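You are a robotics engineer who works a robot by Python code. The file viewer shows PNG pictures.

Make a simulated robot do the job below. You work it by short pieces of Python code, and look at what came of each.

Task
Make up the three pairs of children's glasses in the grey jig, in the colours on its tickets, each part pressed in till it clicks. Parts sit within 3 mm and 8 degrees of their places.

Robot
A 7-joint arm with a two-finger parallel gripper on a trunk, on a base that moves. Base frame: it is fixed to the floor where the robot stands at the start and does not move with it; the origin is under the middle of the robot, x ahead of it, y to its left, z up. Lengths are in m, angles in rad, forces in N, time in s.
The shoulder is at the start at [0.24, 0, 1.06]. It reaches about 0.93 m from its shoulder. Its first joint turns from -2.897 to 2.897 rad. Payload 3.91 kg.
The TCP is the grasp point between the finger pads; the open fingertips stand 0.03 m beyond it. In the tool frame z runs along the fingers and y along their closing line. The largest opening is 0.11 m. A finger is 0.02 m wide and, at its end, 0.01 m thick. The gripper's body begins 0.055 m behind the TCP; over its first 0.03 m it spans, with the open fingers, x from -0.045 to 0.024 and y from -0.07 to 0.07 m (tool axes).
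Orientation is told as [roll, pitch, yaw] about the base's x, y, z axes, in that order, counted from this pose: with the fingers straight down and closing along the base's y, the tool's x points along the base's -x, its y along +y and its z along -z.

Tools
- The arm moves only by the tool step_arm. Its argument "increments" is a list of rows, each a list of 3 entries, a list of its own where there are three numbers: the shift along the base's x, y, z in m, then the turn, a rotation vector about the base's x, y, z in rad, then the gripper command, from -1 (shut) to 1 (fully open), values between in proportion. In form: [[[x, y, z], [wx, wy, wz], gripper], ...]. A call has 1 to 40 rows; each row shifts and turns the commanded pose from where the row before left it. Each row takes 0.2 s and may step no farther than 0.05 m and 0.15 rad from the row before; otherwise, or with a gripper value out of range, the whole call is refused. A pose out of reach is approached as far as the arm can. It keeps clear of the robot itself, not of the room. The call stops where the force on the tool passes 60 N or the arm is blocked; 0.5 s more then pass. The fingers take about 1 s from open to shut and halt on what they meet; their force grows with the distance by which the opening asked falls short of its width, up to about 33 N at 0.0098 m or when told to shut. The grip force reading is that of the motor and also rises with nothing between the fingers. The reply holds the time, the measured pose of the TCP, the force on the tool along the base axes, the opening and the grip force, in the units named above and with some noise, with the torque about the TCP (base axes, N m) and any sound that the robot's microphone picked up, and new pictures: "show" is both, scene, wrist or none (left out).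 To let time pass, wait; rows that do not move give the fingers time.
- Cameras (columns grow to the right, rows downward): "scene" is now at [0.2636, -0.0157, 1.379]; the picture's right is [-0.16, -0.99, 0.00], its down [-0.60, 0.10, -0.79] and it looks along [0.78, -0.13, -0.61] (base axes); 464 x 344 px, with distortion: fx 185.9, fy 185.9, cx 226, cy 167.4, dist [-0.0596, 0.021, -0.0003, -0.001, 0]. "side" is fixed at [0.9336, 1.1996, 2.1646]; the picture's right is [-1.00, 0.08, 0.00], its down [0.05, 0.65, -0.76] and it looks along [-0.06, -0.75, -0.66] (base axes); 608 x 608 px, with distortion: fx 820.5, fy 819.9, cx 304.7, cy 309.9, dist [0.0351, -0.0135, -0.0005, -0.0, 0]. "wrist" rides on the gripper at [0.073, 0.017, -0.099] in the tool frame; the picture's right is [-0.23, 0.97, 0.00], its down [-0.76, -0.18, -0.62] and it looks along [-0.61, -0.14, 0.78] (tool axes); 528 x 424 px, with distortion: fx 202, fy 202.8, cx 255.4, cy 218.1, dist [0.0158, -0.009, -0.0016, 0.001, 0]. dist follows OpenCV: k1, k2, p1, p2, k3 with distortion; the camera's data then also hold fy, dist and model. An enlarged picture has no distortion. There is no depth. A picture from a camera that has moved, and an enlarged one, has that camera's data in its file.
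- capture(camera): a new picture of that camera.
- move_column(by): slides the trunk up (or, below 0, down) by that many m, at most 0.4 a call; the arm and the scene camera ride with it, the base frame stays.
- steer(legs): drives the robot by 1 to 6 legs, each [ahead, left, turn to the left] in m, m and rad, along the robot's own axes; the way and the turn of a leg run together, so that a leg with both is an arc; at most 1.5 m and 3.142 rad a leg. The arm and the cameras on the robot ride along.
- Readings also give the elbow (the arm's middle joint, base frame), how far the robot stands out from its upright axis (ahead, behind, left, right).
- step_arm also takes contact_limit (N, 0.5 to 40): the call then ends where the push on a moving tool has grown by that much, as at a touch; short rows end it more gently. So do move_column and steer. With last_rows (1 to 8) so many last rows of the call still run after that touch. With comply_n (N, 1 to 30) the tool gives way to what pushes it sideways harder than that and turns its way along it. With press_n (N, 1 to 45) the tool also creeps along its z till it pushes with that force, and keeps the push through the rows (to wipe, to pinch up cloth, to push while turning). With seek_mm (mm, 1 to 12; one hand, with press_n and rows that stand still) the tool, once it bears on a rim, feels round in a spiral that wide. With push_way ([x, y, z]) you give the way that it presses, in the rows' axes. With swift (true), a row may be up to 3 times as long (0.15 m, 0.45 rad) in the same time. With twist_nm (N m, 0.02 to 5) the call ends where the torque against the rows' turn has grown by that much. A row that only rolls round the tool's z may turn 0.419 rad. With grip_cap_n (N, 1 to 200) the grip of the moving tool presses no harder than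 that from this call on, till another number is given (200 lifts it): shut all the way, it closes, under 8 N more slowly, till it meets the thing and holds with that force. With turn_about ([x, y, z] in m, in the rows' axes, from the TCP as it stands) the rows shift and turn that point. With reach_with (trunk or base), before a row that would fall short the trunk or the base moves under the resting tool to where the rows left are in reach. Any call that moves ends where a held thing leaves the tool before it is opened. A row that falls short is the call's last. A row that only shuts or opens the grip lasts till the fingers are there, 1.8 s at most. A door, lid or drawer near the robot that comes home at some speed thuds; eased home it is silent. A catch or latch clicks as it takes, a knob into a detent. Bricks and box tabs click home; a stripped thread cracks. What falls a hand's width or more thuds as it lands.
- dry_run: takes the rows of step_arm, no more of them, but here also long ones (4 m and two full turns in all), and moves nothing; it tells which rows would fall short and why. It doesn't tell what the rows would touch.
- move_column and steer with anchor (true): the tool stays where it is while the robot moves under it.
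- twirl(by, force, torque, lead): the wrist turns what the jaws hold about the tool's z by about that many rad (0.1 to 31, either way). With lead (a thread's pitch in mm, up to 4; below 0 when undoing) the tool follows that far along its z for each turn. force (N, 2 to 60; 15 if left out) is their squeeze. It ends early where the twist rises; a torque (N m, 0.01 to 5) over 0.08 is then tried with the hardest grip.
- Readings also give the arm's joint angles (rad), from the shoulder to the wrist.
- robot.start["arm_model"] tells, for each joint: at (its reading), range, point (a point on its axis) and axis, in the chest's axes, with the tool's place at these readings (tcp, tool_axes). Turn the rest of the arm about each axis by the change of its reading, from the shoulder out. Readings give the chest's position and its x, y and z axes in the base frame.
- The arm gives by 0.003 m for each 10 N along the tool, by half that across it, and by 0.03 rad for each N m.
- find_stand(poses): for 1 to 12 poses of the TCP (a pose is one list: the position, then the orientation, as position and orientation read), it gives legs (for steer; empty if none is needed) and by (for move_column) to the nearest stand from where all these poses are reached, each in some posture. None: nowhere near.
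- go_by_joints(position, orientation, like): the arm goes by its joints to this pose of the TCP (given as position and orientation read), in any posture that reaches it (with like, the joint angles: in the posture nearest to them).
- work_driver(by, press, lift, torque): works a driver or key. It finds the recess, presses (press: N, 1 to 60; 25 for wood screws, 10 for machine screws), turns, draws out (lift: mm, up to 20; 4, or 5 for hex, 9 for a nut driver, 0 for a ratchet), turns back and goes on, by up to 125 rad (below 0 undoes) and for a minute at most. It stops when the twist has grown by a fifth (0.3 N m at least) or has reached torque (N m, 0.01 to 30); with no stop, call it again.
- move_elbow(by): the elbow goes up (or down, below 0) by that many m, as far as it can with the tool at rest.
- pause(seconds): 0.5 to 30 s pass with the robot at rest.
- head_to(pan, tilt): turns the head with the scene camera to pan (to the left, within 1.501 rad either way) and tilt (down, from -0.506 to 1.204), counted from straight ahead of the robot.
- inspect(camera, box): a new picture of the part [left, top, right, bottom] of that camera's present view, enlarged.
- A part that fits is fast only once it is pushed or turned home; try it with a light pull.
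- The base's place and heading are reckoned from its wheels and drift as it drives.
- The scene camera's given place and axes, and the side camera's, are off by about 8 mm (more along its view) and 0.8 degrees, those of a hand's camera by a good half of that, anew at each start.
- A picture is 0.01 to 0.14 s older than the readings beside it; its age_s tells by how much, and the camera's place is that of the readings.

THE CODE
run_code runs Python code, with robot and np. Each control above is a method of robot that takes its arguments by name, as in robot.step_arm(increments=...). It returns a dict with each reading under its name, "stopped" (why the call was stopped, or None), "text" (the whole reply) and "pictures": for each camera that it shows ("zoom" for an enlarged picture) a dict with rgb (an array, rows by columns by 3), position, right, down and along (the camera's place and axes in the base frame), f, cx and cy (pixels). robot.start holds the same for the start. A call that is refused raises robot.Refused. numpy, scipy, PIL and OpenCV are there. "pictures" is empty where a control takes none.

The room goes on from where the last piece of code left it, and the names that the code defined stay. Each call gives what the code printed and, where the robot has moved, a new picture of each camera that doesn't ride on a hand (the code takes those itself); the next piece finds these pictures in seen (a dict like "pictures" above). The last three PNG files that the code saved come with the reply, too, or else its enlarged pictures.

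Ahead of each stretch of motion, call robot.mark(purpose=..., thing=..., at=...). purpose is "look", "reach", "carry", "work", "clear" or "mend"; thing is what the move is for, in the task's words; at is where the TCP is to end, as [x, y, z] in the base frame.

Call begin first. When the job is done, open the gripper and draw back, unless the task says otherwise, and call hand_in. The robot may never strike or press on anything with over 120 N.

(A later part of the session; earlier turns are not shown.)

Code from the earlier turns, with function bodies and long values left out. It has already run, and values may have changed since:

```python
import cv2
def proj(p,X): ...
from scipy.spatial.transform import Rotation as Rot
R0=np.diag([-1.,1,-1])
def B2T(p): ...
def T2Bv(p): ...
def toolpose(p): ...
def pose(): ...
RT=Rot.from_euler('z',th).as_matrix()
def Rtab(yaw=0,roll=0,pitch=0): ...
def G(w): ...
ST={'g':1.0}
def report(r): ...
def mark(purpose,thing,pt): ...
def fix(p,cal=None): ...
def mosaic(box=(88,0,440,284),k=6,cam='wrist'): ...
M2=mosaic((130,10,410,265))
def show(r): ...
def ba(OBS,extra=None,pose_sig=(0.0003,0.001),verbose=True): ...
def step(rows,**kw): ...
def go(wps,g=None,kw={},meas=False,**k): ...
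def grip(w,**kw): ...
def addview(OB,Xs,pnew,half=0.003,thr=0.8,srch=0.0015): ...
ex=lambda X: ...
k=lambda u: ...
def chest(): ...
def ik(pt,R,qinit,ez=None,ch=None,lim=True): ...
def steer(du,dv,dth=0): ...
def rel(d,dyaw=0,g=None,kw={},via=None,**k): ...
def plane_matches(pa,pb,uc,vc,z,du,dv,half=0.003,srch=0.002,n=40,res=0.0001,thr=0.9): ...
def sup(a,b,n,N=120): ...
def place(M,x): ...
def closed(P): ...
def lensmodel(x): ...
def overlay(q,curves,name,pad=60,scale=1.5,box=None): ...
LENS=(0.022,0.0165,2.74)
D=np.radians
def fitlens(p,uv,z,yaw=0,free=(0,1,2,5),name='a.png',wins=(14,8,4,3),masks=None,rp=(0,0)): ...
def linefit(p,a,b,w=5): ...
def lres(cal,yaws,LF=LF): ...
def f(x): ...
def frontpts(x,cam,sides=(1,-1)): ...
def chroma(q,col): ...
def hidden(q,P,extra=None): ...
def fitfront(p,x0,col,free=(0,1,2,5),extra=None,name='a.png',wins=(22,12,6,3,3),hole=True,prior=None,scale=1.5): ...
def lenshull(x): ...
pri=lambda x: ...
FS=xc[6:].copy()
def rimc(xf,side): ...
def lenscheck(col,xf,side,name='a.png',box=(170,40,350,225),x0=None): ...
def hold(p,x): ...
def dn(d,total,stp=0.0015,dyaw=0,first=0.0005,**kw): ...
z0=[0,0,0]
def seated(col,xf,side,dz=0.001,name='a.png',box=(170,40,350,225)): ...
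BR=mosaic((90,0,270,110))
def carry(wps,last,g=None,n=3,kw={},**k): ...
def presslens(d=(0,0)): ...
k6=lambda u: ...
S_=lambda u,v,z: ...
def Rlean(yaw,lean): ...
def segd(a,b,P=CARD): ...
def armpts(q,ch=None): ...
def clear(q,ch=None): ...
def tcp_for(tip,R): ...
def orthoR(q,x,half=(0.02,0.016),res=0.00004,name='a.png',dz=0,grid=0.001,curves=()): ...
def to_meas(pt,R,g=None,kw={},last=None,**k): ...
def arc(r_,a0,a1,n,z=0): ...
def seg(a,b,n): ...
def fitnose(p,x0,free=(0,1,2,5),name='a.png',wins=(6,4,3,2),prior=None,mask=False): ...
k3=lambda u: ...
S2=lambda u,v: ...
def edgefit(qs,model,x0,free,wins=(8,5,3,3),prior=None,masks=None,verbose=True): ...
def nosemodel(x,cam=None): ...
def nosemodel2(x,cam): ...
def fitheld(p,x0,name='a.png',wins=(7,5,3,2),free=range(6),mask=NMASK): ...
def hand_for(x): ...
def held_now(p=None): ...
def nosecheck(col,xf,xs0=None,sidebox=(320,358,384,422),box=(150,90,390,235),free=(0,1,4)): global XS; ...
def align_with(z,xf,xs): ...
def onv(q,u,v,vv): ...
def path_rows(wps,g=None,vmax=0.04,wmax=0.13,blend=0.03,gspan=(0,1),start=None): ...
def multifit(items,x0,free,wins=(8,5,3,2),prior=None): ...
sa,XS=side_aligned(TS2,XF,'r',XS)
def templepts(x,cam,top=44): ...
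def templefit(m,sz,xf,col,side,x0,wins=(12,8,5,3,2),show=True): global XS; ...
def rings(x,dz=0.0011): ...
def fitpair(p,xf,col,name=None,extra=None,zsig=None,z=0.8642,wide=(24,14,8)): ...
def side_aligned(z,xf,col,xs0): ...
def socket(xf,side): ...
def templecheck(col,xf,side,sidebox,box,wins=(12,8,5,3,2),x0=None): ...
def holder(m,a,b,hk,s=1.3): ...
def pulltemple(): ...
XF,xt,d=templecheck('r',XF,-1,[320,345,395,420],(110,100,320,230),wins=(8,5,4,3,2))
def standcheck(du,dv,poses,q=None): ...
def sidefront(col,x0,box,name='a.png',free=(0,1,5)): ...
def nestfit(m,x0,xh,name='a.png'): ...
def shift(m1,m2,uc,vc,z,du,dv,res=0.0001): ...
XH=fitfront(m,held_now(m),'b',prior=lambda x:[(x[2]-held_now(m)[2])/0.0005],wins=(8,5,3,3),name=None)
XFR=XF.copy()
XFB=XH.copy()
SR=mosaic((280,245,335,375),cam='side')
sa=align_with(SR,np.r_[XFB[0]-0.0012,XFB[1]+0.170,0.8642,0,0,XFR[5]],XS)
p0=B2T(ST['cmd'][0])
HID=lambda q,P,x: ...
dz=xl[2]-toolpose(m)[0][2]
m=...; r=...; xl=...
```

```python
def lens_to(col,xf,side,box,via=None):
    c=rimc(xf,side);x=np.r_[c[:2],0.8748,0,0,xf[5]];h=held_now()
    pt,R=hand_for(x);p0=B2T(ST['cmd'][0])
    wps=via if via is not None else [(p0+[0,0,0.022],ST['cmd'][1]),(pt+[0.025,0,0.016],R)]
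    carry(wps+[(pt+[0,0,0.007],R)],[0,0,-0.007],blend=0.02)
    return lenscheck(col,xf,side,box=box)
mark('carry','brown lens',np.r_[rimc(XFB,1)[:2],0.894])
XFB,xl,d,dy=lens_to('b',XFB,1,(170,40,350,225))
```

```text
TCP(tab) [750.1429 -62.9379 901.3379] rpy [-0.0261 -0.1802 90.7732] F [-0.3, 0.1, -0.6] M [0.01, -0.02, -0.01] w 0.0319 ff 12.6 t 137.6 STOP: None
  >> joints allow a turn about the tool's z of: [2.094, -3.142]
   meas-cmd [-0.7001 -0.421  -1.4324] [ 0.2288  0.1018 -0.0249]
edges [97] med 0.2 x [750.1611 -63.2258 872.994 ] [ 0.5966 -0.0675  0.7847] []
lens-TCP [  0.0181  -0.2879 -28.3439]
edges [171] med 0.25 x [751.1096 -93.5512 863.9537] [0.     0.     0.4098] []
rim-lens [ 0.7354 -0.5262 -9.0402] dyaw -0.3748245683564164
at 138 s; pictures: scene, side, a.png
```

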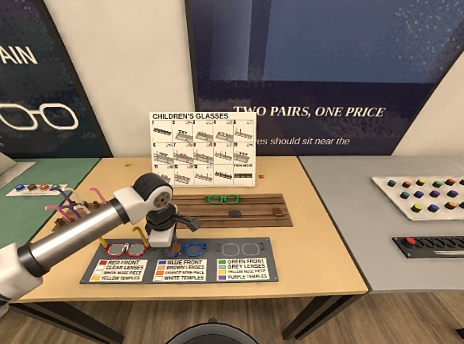

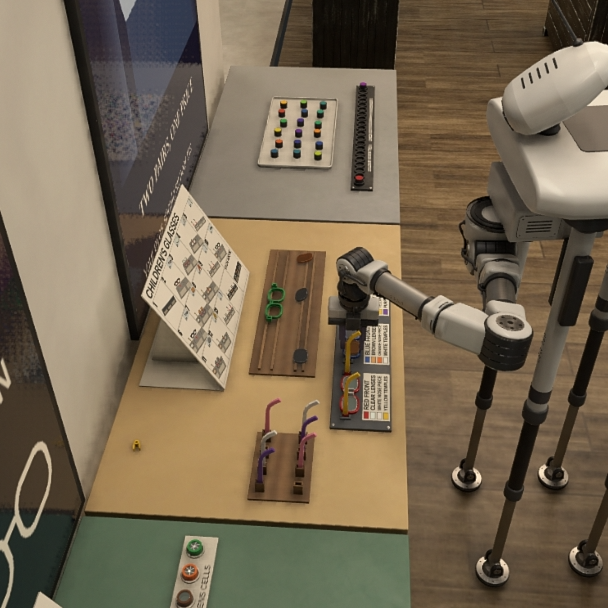

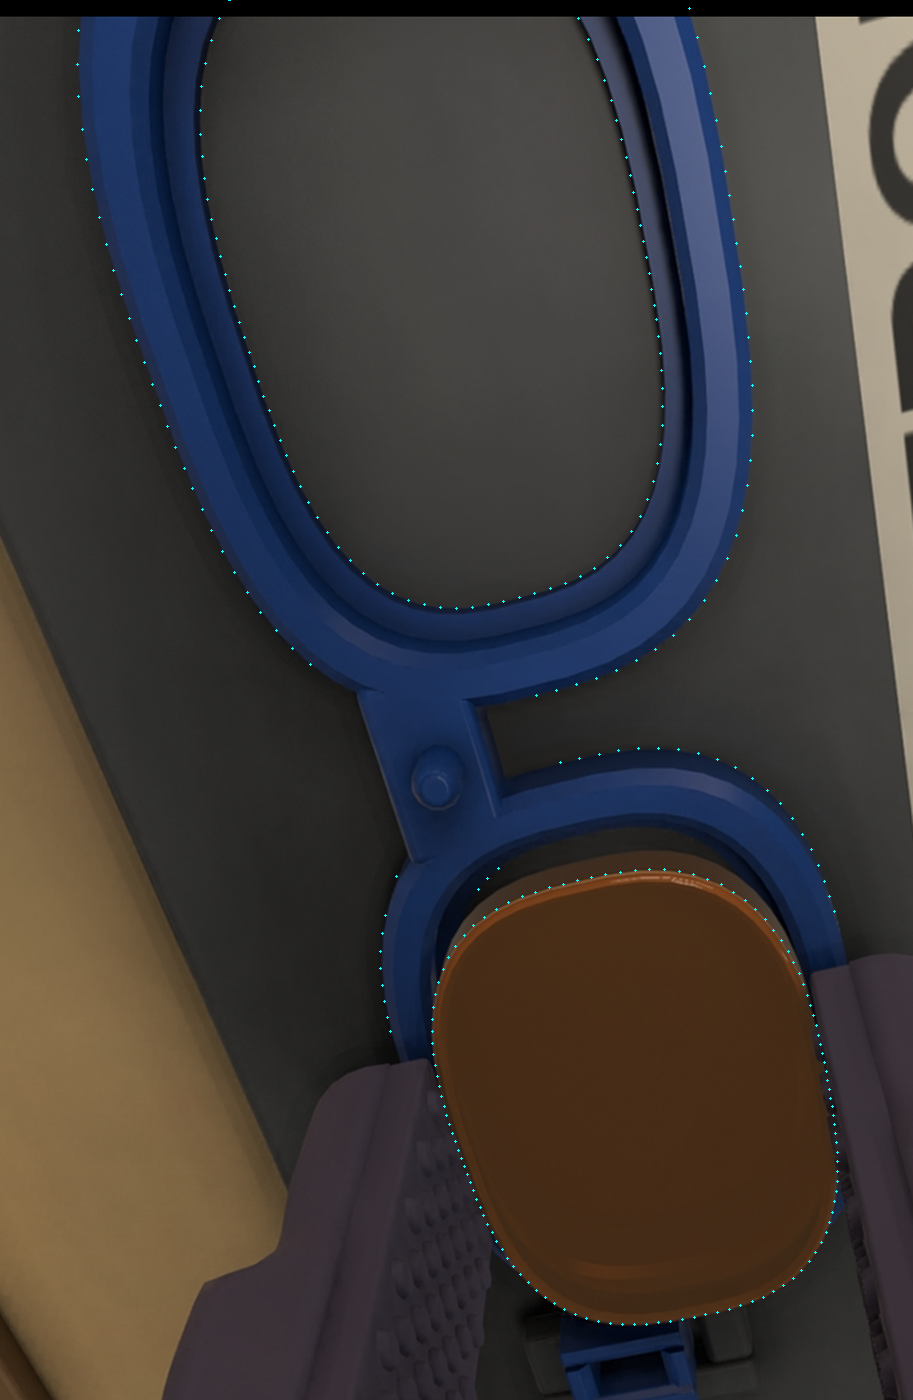

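```python
r=dn(d[:2],0.0085,stp=.002,first=.0012,dyaw=dy,contact_limit=4)
XFB,xl,d,dy=lenscheck('b',XFB,1,box=(170,40,350,225))
```

```text
TCP(tab) [750.4375 -64.5978 893.9143] rpy [ 0.0488 -0.101  90.2033] F [-0.6, -0.8, -0.1] M [-0.01, 0.03, -0.03] w 0.0319 ff 12.5 t 139.4 STOP: stopped in row 5: the force on the tool changed by as much as was asked; the commanded pose now lies on the row's line, as far along as the tool got
  >> joints allow a turn about the tool's z of: [2.094, -3.316]
  >> stopped in row 5: the force on the tool changed by as much as was asked; the commanded pose now lies on the row's line, as far along as the tool got
   meas-cmd [0. 0. 0.] [0. 0. 0.]
edges [103] med 0.27 x [750.4149 -64.9564 865.6292] [0.4357 0.2582 0.1071] []
lens-TCP [ -0.0227  -0.3586 -28.2852]
edges [175] med 0.48 x [750.2611 -94.6679 863.7474] [0.     0.     0.4016] []
rim-lens [-0.3627  0.0878 -1.8818] dyaw 0.2945142566601504
at 139 s; pictures: scene, side, a.png
```

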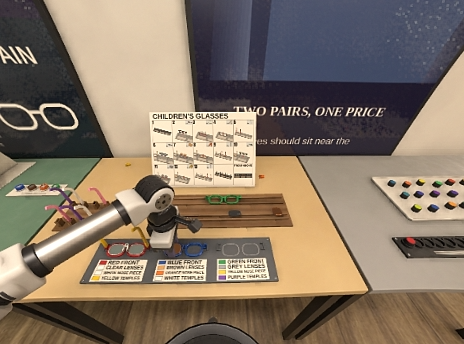

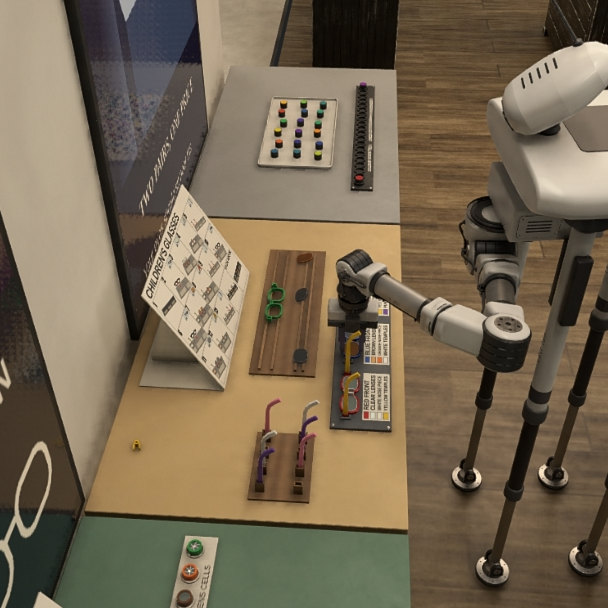

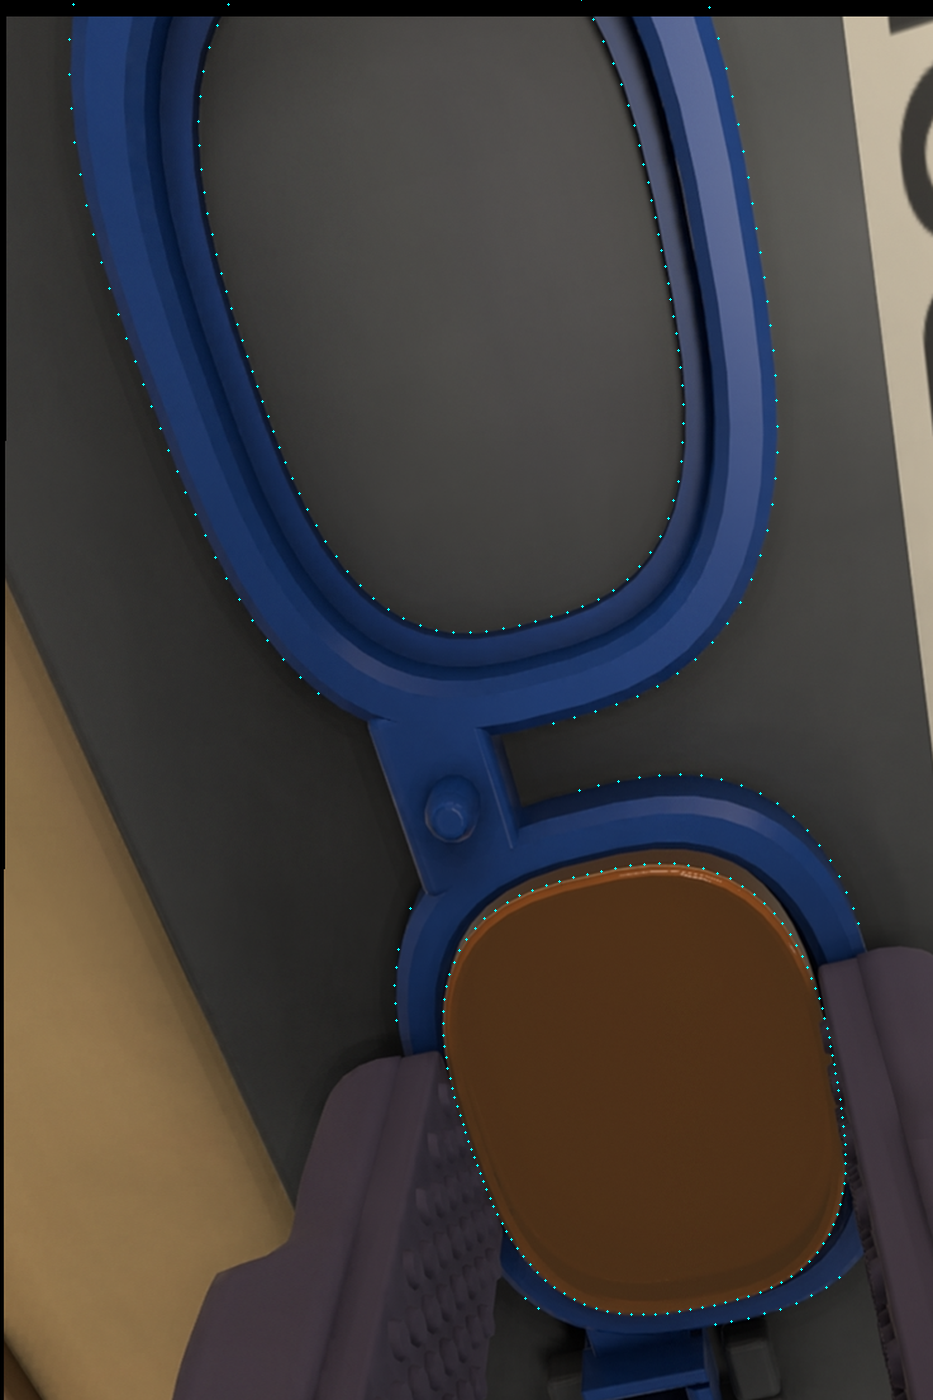

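```python
mark('work','brown lens',np.r_[rimc(XFB,1)[:2],0.895])
r=presslens()
XFB,xl=seated('b',XFB,1)
```

```text
TCP(tab) [751.5624 -64.0562 901.9386] rpy [ 0.0608 -0.0444 90.3461] F [0.9, -0.6, 0.1] M [0.03, 0.01, 0.03] w 0.0036 ff 0.0 t 141.8 STOP: None
  >> joints allow a turn about the tool's z of: [2.094, -2.967]
   meas-cmd [1.1249 0.5417 1.0242] [-0.0566  0.0118  0.1428]
TCP(tab) [750.8989 -62.0488 895.2331] rpy [ 0.0367 -0.1129 90.2844] F [-0.4, 0.8, 2.9] M [-0.02, -0.02, 0.05] w 0.0036 ff 0.4 t 143.9 STOP: stopped in row 8: the force on the tool changed by as much as was asked; the commanded pose now lies on the row's line, as far along as the tool got
  >> joints allow a turn about the tool's z of: [2.094, -3.316]
  >> heard: snap
  >> stopped in row 8: the force on the tool changed by as much as was asked; the commanded pose now lies on the row's line, as far along as the tool got
   meas-cmd [0. 0. 0.] [0. 0. 0.]
edges [100] med 0.21 x [749.5464 -93.0399 863.7966] [0.     0.     0.4794] []
edges [47] med 0.15 x [749.2069 -63.4487 864.9896] [-0.4315 -0.1521 -0.282 ] []
lens over rim [-0.0902 -0.2078  1.193 ] tips over lens 0.24352916768710653
at 144 s; pictures: scene, side, a.png
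```

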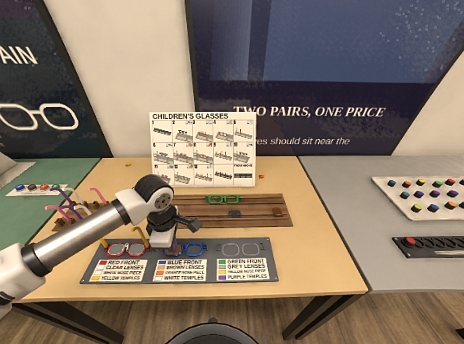

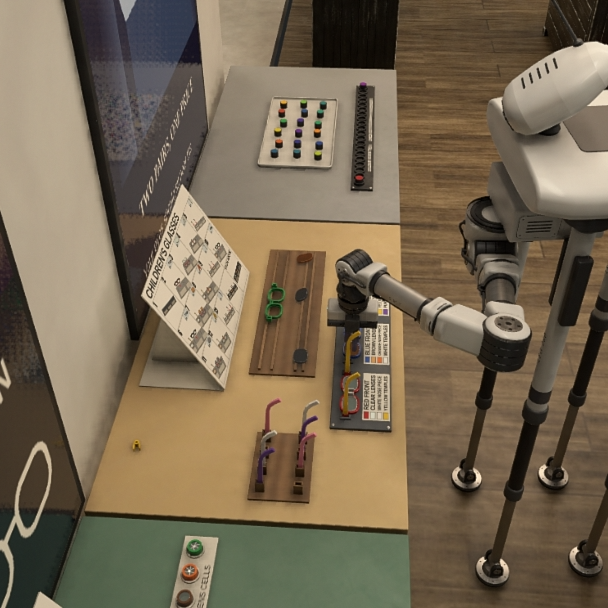

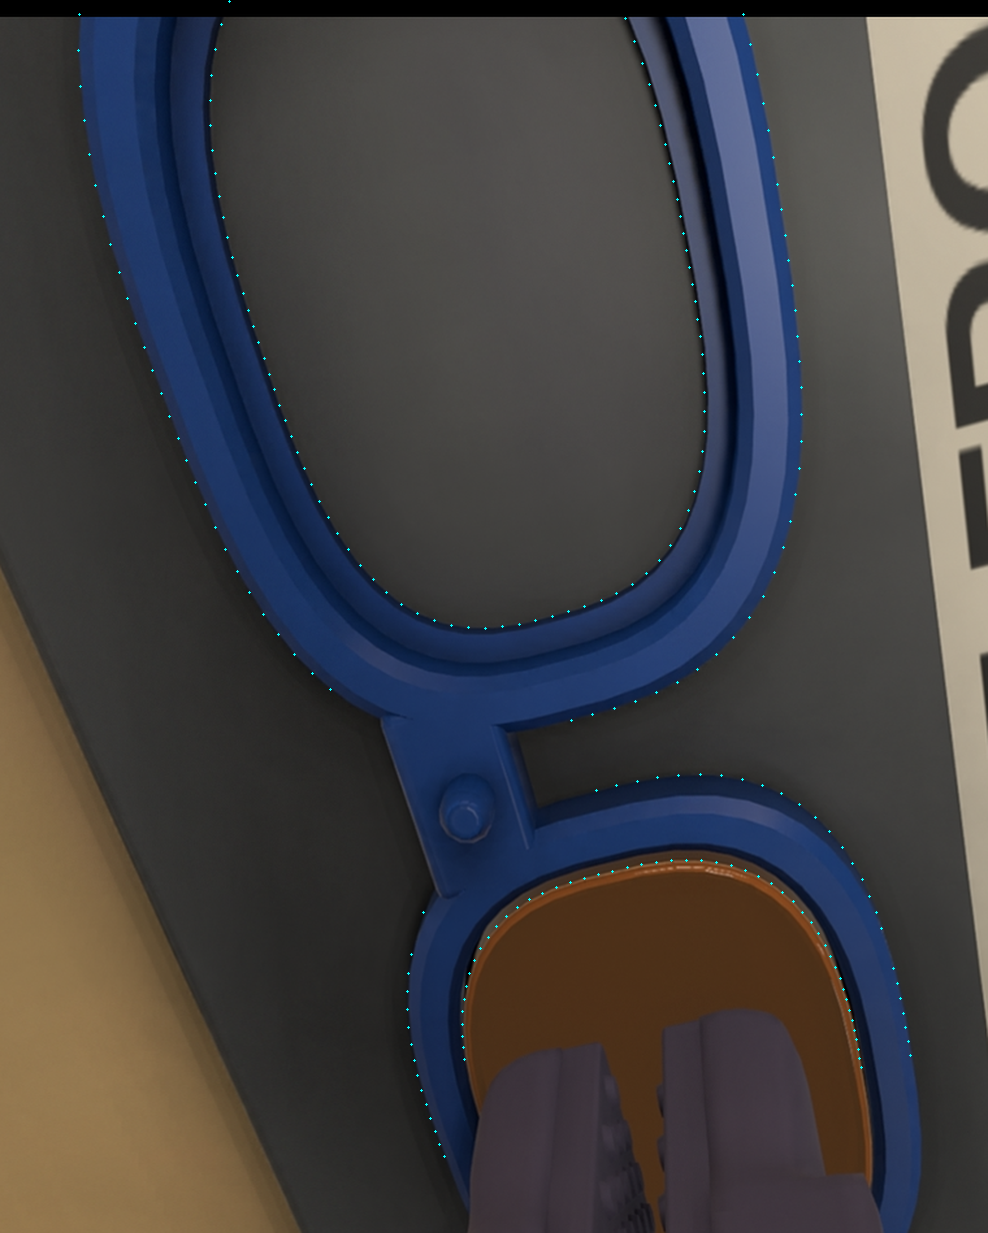

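```python
SR=mosaic((280,245,335,320),cam='side')
sa=align_with(SR,np.r_[XFB[0]-0.0012,XFB[1]+0.170,0.8642,0,0,XFR[5]],XS)
for n in('M1','M2','BR'):
    q=fix(globals()[n]);print(n,q['rgb'].shape,B2T(q['position']),proj(q,T2Bv([0.887,-0.398,0.866])),proj(q,T2Bv([0.884,-0.252,0.866])))
x0=np.array([0.891,-0.400,0.8665,0,0,0.])
x0[3:6]=Rot.from_matrix(Rot.from_euler('y',D(13)).as_matrix()@Rot.from_euler('z',D(97)).as_matrix()).as_euler('xyz')
overlay(sa,[lensmodel(x0)[0]],'a.png',scale=4,pad=40)
overlay(fix(BR),[lensmodel(x0)[0]],'b.png',scale=2,pad=80)
```

```text
M1 (1290, 1680, 3) [ 0.8339 -0.327   1.0817] [[476.5287 539.9228]] [[1346.0794  299.5475]]
M2 (1530, 1680, 3) [ 0.8777 -0.3479  1.0189] [[314.3462 533.3295]] [[1773.9016   76.4764]]
BR (660, 1080, 3) [ 0.8537 -0.3989  1.0012] [[631.8775 466.9623]] [[1024.8697 1508.1005]]
at 144 s; pictures: a.png, b.png
```

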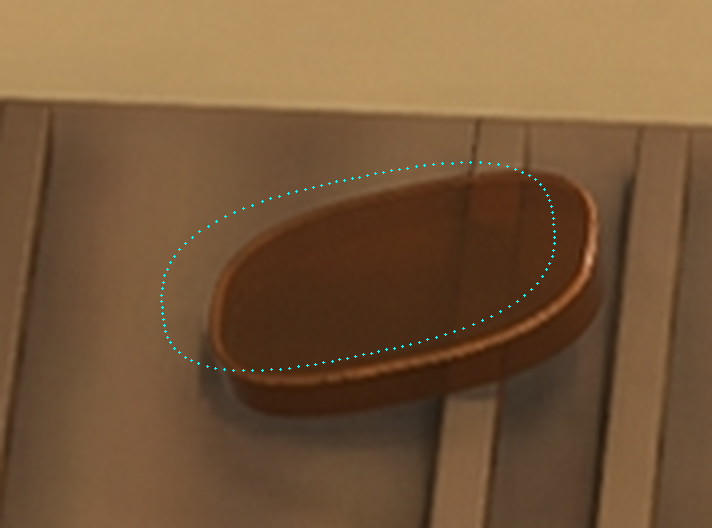

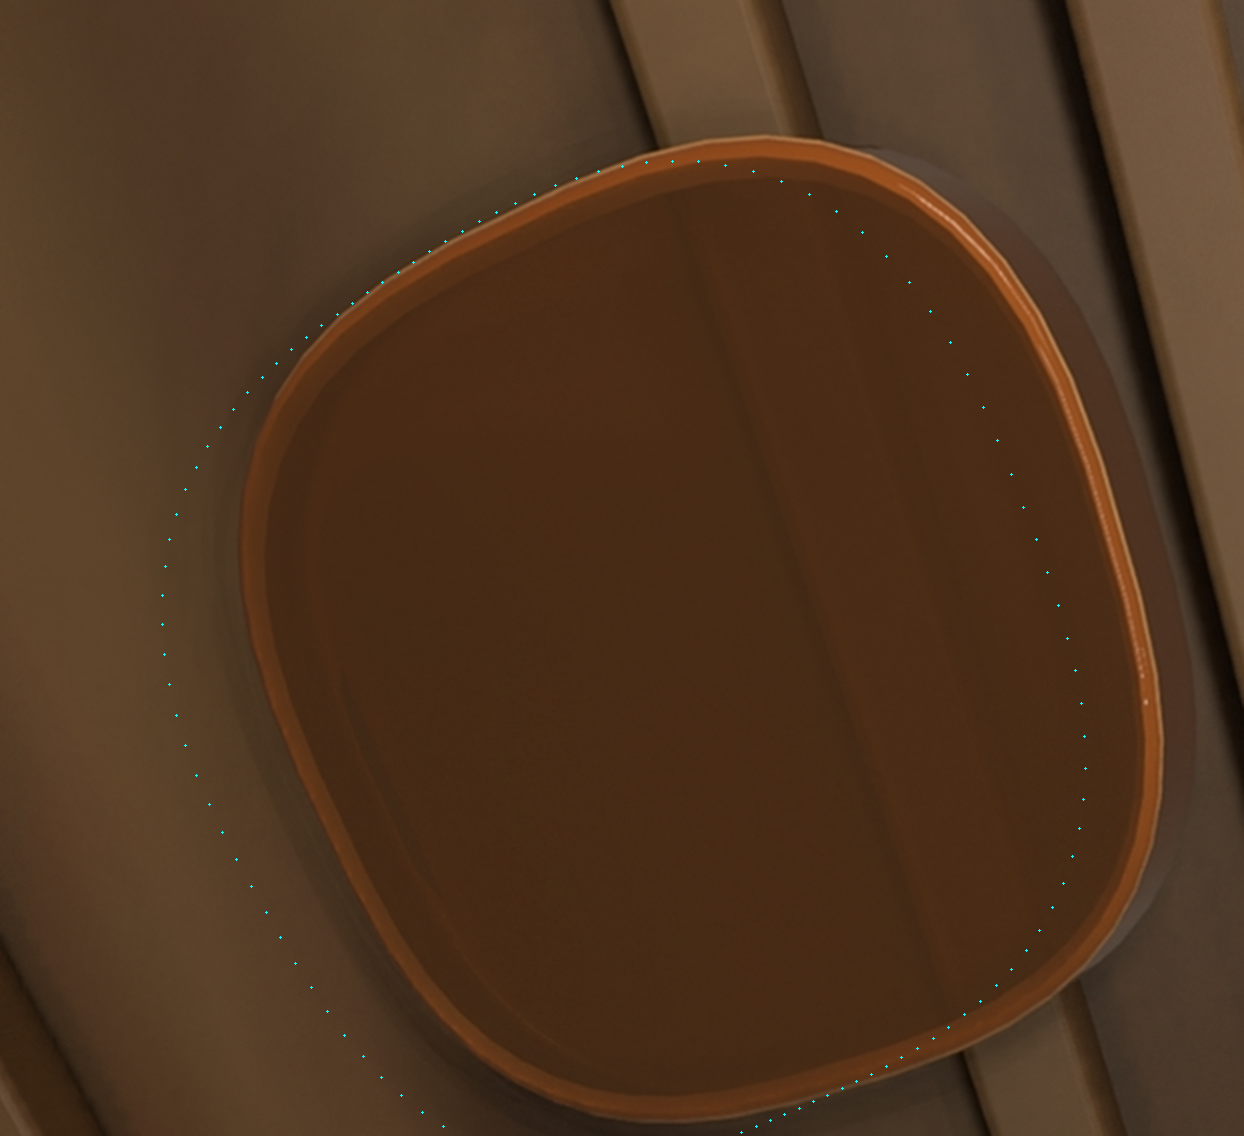

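```python
def desc(x):
    R=Rot.from_euler('xyz',x[3:6]).as_matrix();n=R[:,2];print('centre',x[:3]*1000,'tilt',np.degrees(np.arccos(n[2])),'toward az',np.degrees(np.arctan2(n[1],n[0])),'short axis',R[:,0],'long axis',R[:,1],'lowest bottom z',(lensmodel(x)[0]-n*0.005)[:,2].min()*1000)
x0[0]=0.887
res={}
for n,q in(('BR',fix(BR)),('M2',fix(M2)),('side',sa)):
    x=multifit([(q,lensmodel,None)],x0,[0,1],wins=(20,12,8) if n!='side' else (8,5));x=multifit([(q,lensmodel,None)],x,range(6),wins=(10,6,4,3) if n!='side' else (4,3,2));desc(x);res[n]=x
    overlay(q,[lensmodel(x)[0]],{'BR':'a.png','M2':'b.png','side':'c.png'}[n],scale=1.5 if n!='side' else 4,pad=40)
```

```text
edges [92] med 2.99 x [ 887.3165 -400.0458  866.5   ] [12.9064 -1.5709 96.8223] []
edges [120] med 0.23 x [ 886.8355 -400.3524  867.3103] [16.4825 -0.3532 91.6295] []
centre [ 886.8355 -400.3524  867.3103] tilt 16.48620231970617 toward az 0.43582479718114336 short axis [-0.0284  0.9996  0.0062] long axis [-0.9585 -0.029   0.2837] lowest bottom z 856.2685569631982
edges [115] med 3.16 x [ 887.0133 -400.7998  866.5   ] [12.9064 -1.5709 96.8223] []
edges [111] med 0.41 x [ 886.9641 -401.3517  865.2042] [15.8112 -0.6089 91.4732] []
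centre [ 886.9641 -401.3517  865.2042] tilt 15.822640572818848 toward az -0.6758310800928409 short axis [-0.0257  0.9996  0.0106] long axis [-0.9618 -0.0276  0.2725] lowest bottom z 854.3851503184799
edges [119] med 0.53 x [ 886.413  -398.2066  866.5   ] [12.9064 -1.5709 96.8223] []
edges [116] med 0.21 x [ 888.4309 -427.9902  843.8543] [19.1293  3.0155 86.9209] []
centre [ 888.4309 -427.9902  843.8543] tilt 19.35671131861427 toward az 5.545106363259927 short axis [ 0.0536  0.9972 -0.0526] long axis [-0.9425  0.068   0.3272] lowest bottom z 831.7755504428775
at 144 s; pictures: a.png, b.png, c.png
```

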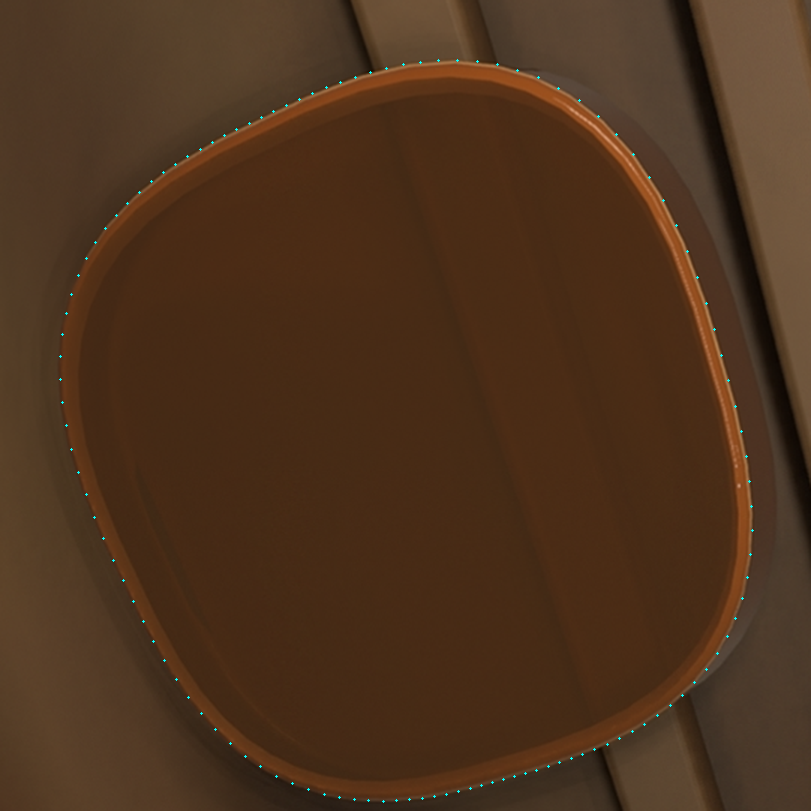

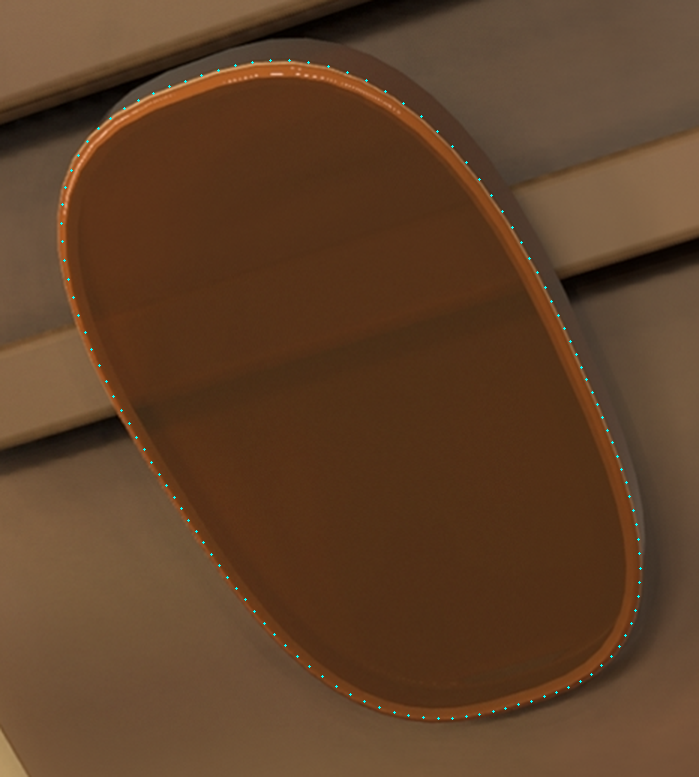

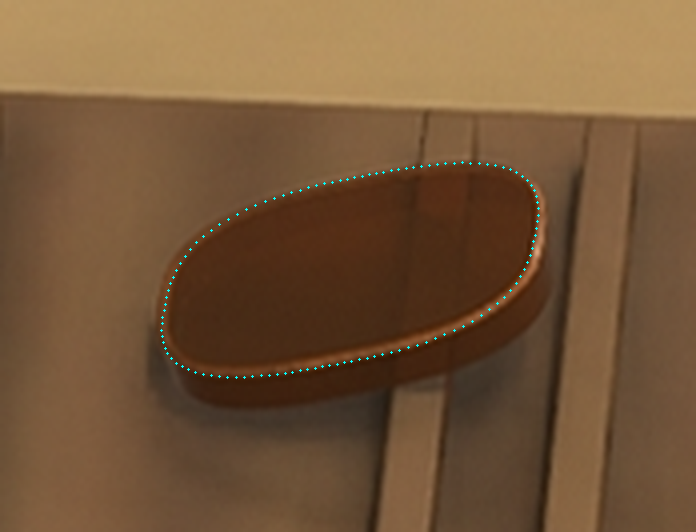

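```python
def lenshand(x,yaw):
    """hand square to a lens, closing along its short axis; the one of the two ways that is nearest to yaw"""
    Rp=RT@Rot.from_euler('xyz',x[3:6]).as_matrix();z_=-Rp[:,2];best=None
    for s in(1,-1):
        y_=s*Rp[:,0];R=np.stack([np.cross(y_,z_),y_,z_],1);a=Rot.from_matrix(R@Rtab(D(yaw)).T).magnitude()
        if best is None or a<best[0]:best=(a,R)
    return best[1],B2T(Rp[:,2])
xl=res['BR'].copy();xl[:3]=[0.8872,-0.4005,0.8668];xl[3]=D(16.3);xl[4]=0
R,n=lenshand(xl,180);pt=xl[:3]+n*0.0438;print(pt,n,np.degrees(Rot.from_matrix(RT.T@R@R0.T).as_euler('xyz')))
p0=B2T(ST['cmd'][0]);mark('reach','brown lens',xl[:3]+n*0.0278)
r=carry([(p0+[0.004,-0.012,0.028],ST['cmd'][1]),(pt+n*0.016,R)],-n*0.016,G(0.042),n=3,gspan=(0.15,1),blend=0.025)
m=mosaic((150,20,370,210));m['w']=r['grip_width'];ML=m
x=fitlens(m,xl[:3],0,xl[5],free=(0,1),wins=(30,18,10,5),name=None,masks=HID,rp=xl[3:5])
xl=fitlens(m,x[:3],0,x[5],free=range(6),wins=(8,6,4,3),masks=HID,rp=x[3:5]);desc(xl)
def intool(m,x):
    t,R=toolpose(m);Rp=RT@Rot.from_euler('xyz',x[3:6]).as_matrix();o=R.T@(T2Bv(x[:3])-t);nn=R.T@Rp[:,2];sh=R.T@Rp[:,0]
    print('in tool',o*1000,'normal',np.degrees(nn[:2]),'short axis off',np.degrees(sh[0]*np.sign(sh[1])));return o
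intool(m,xl)
```

```text
[ 0.8995 -0.4002  0.9088] [0.2806 0.008  0.9598] [   0.      -16.3    -178.3705]
TCP(tab) [ 897.7558 -400.1107  908.3791] rpy [  -0.1963  -16.0386 -178.5746] F [-0.2, 0.6, -0.6] M [0.0, 0.01, -0.02] w 0.0416 ff 0.0 t 148.0 STOP: None
  >> joints allow a turn about the tool's z of: [4.189, -1.92]
   meas-cmd [-1.7325  0.0397 -0.4604] [ 0.1955 -0.2563 -0.2588]
edges [105] med 1.18 x [ 886.5954 -400.5626  866.8   ] [16.3     0.     91.6295] []
lens-TCP [-11.1603  -0.4519 -41.5791]
edges [117] med 0.28 x [ 886.4356 -400.5496  866.2682] [14.6098 -0.5608 91.9197] []
lens-TCP [-11.3202  -0.4389 -42.1109]
centre [ 886.4356 -400.5496  866.2682] tilt 14.620282310700052 toward az -0.23084564922189854 short axis [-0.0335  0.9994  0.0098] long axis [-0.967  -0.0349  0.2522] lowest bottom z 855.867871487019
in tool [ 0.7479  0.3065 43.6006] normal [-1.4239  0.2217] short axis off 0.6299921120135501
at 148 s; pictures: scene, side, a.png
```

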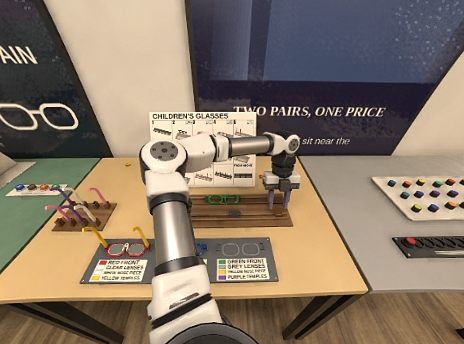

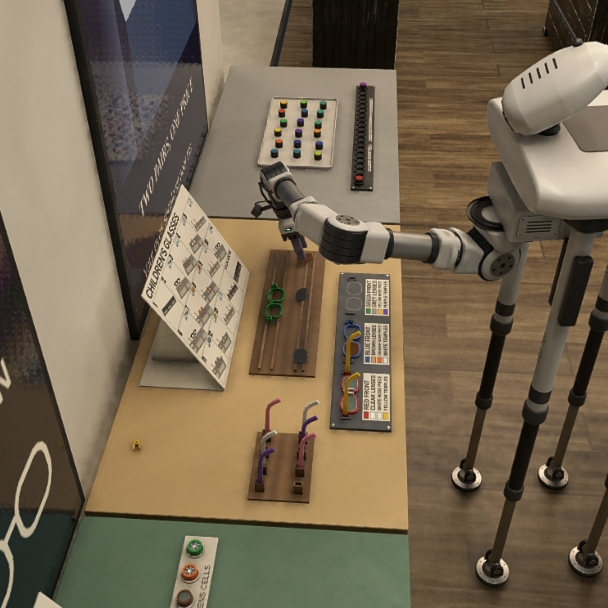

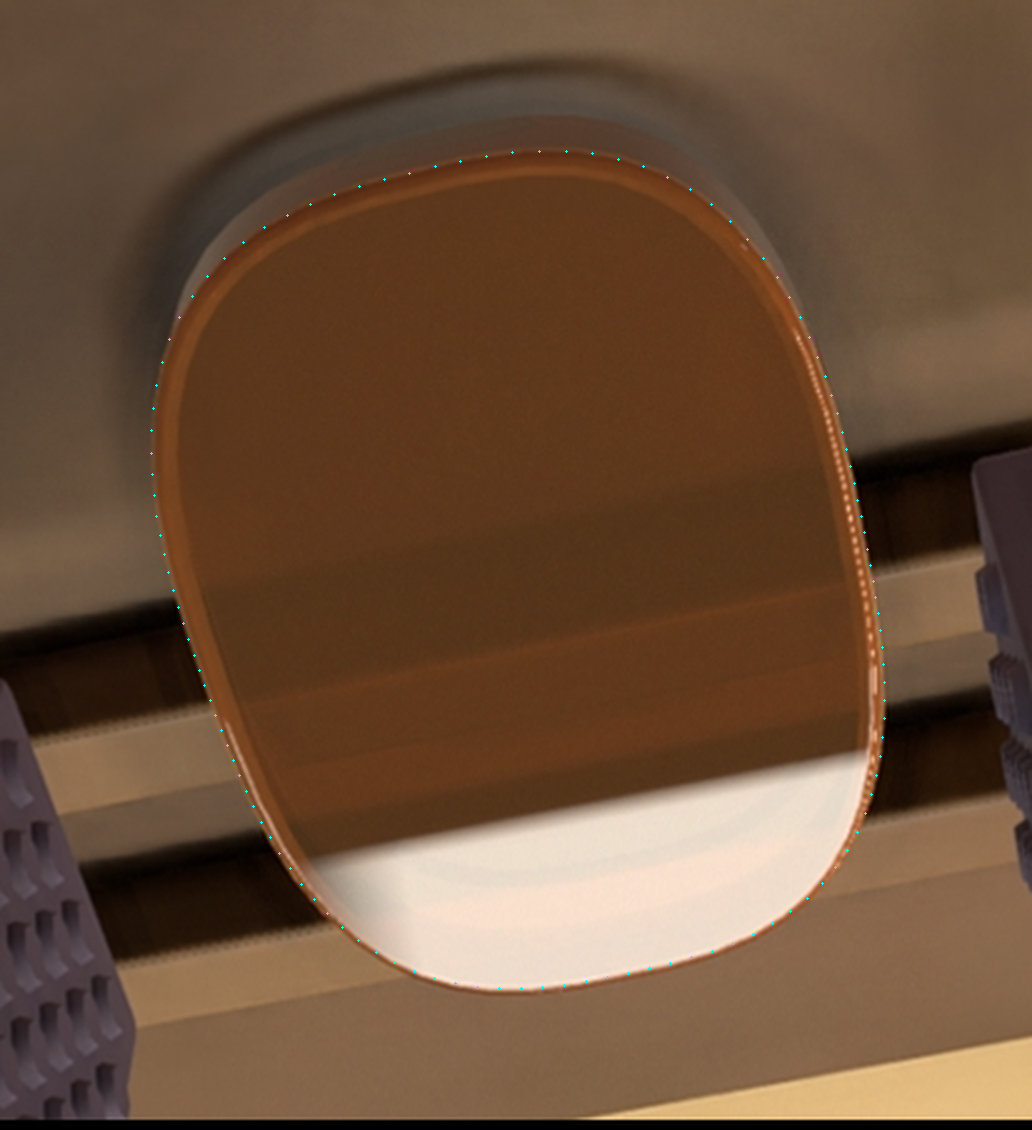

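```python
def nohl(q,P,x):
    a=cv2.dilate((q['rgb'].min(-1)>170).astype(np.uint8),np.ones((21,21),np.uint8));uv=np.clip(proj(q,T2Bv(P)).astype(int),0,[a.shape[1]-1,a.shape[0]-1])
    return ~hidden(q,P)&(a[uv[:,1],uv[:,0]]==0)
x=fitlens(ML,xl[:3],0,xl[5],free=(0,1,2,4,5),wins=(6,4,3),masks=nohl,rp=(D(15.9),xl[4]),name=None);o=intool(ML,x);xl=x
def alongtool(o,depth,n=4,g=None,drot=None):
    t,R=pose();g=ST['g'] if g is None else g;dz=(o[2]-depth)/n
    rows=[[(R@np.array([o[0],o[1],dz])).tolist(),z0 if drot is None else list(drot),g]]+[[(R[:,2]*dz).tolist(),z0,g]]*(n-1);return step(rows)
r=alongtool(o,0.0277)
m=mosaic((160,30,360,225));m['w']=r['grip_width']
x=fitlens(m,xl[:3],0,xl[5],free=(0,1,2,4,5),wins=(10,6,4,3),masks=nohl,rp=xl[3:5]);o=intool(m,x);xl=x
```

```text
edges [86] med 0.3 x [ 886.3204 -400.5531  866.351 ] [15.9     0.4747 91.8558] []
lens-TCP [-11.4354  -0.4424 -42.0281]
in tool [ 0.6143  0.307  43.5529] normal [-0.1418 -0.7707] short axis off 0.28249467057263705
TCP(tab) [ 895.8948 -401.6174  894.4838] rpy [  -0.1807  -16.1028 -178.6316] F [-0.1, -1.5, 0.5] M [0.01, -0.02, -0.01] w 0.0416 ff 0.1 t 149.2 STOP: None
  >> joints allow a turn about the tool's z of: [4.189, -2.094]
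   meas-cmd [ 0.1889 -1.1201  1.0508] [ 0.1787 -0.1926 -0.3115]
edges [95] med 0.48 x [ 887.6033 -401.4852  866.4124] [15.9    -1.6887 91.627 ] []
lens-TCP [ -8.2915   0.1321 -28.0714]
in tool [-0.1749 -0.2378 29.2691] normal [-0.1892  1.3723] short axis off 0.7166390604993829
at 149 s; pictures: scene, side, a.png
```

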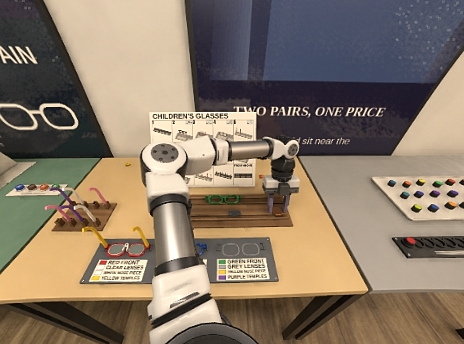

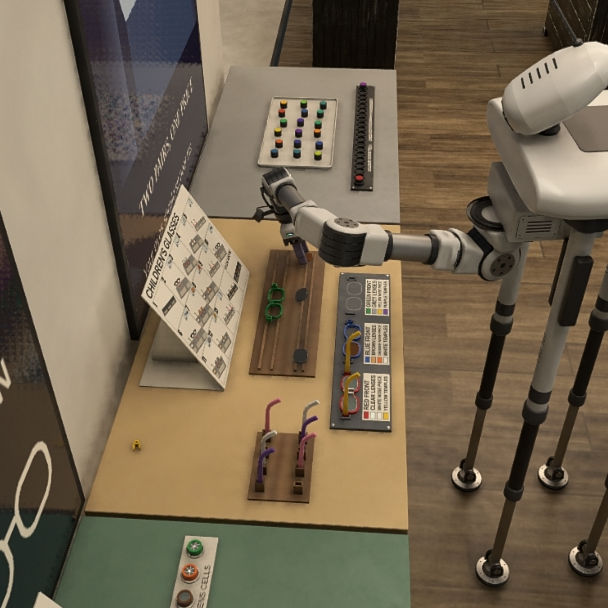

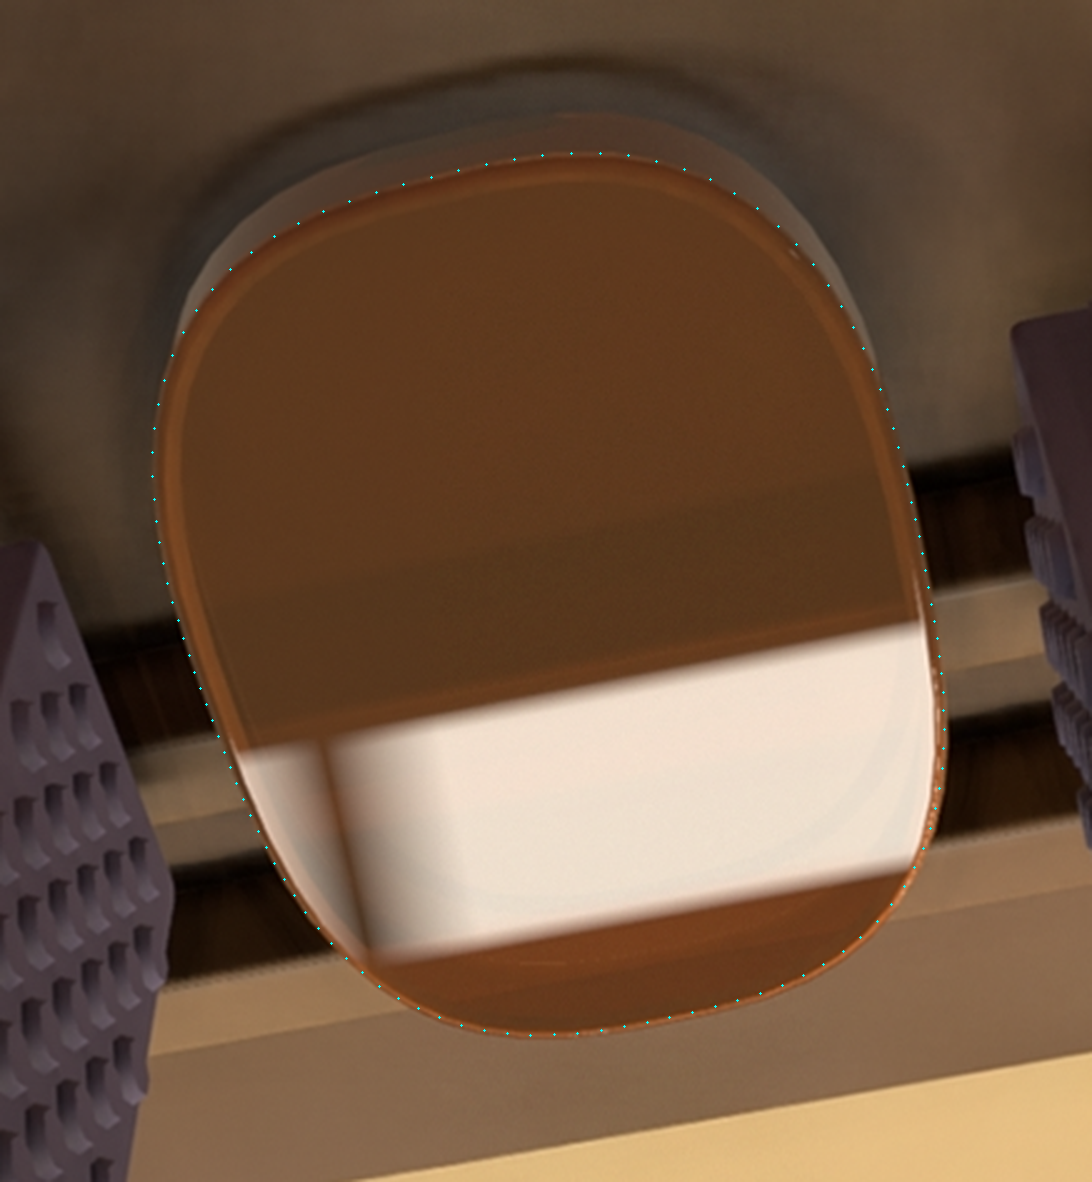

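```python
r=alongtool([0,0,o[2]],0.0276,n=1)
m=mosaic((160,30,360,225));m['w']=r['grip_width']
x=fitlens(m,xl[:3],0,xl[5],free=(0,1,2,5),wins=(10,6,4,3),masks=nohl,rp=(xl[3],D(-0.4)),name=None);o=intool(m,x);xl=x
if abs(o[2]-0.0277)<0.0007:
    r=grip(0,grip_cap_n=14)
    m=mosaic((160,30,360,225));m['w']=r['grip_width']
    xl=fitlens(m,xl[:3],0,xl[5],free=range(6),wins=(10,6,4,3),masks=None,rp=xl[3:5]);intool(m,xl);hold(m,xl)
```

```text
TCP(tab) [ 895.2286 -402.595   890.118 ] rpy [  -0.1336  -16.0722 -178.5795] F [-0.2, 0.3, 0.1] M [0.0, -0.02, -0.01] w 0.0416 ff 0.0 t 149.7 STOP: None
  >> joints allow a turn about the tool's z of: [4.189, -2.094]
   meas-cmd [-0.0144 -2.0919 -1.7113] [ 0.1343 -0.2243 -0.2463]
edges [88] med 0.53 x [ 886.7196 -402.3481  863.9609] [15.9    -0.4    90.7783] []
lens-TCP [ -8.5089   0.2469 -26.1571]
in tool [-0.9264 -0.3937 27.489 ] normal [-0.1769  0.427 ] short axis off -0.5063013955376227
TCP(tab) [ 895.1517 -402.6805  890.1137] rpy [  -0.1324  -16.0698 -178.5971] F [1.0, 0.3, -0.1] M [-0.02, 0.0, 0.01] w 0.0318 ff 12.5 t 150.9 STOP: None
  >> mean force: [0.04, -0.11, -0.04]
  >> joints allow a turn about the tool's z of: [4.189, -2.094]
   meas-cmd [-0.0913 -2.1773 -1.7157] [ 0.1332 -0.2267 -0.2635]
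edges [105] med 0.32 x [ 884.6581 -402.3374  862.3611] [18.5126  1.312  91.5576] []
lens-TCP [-10.4936   0.3431 -27.7526]
in tool [-2.3903 -0.5316 29.571 ] normal [ 2.4427 -1.4253] short axis off -0.2144597607203379
at 151 s; pictures: scene, side, a.png
```

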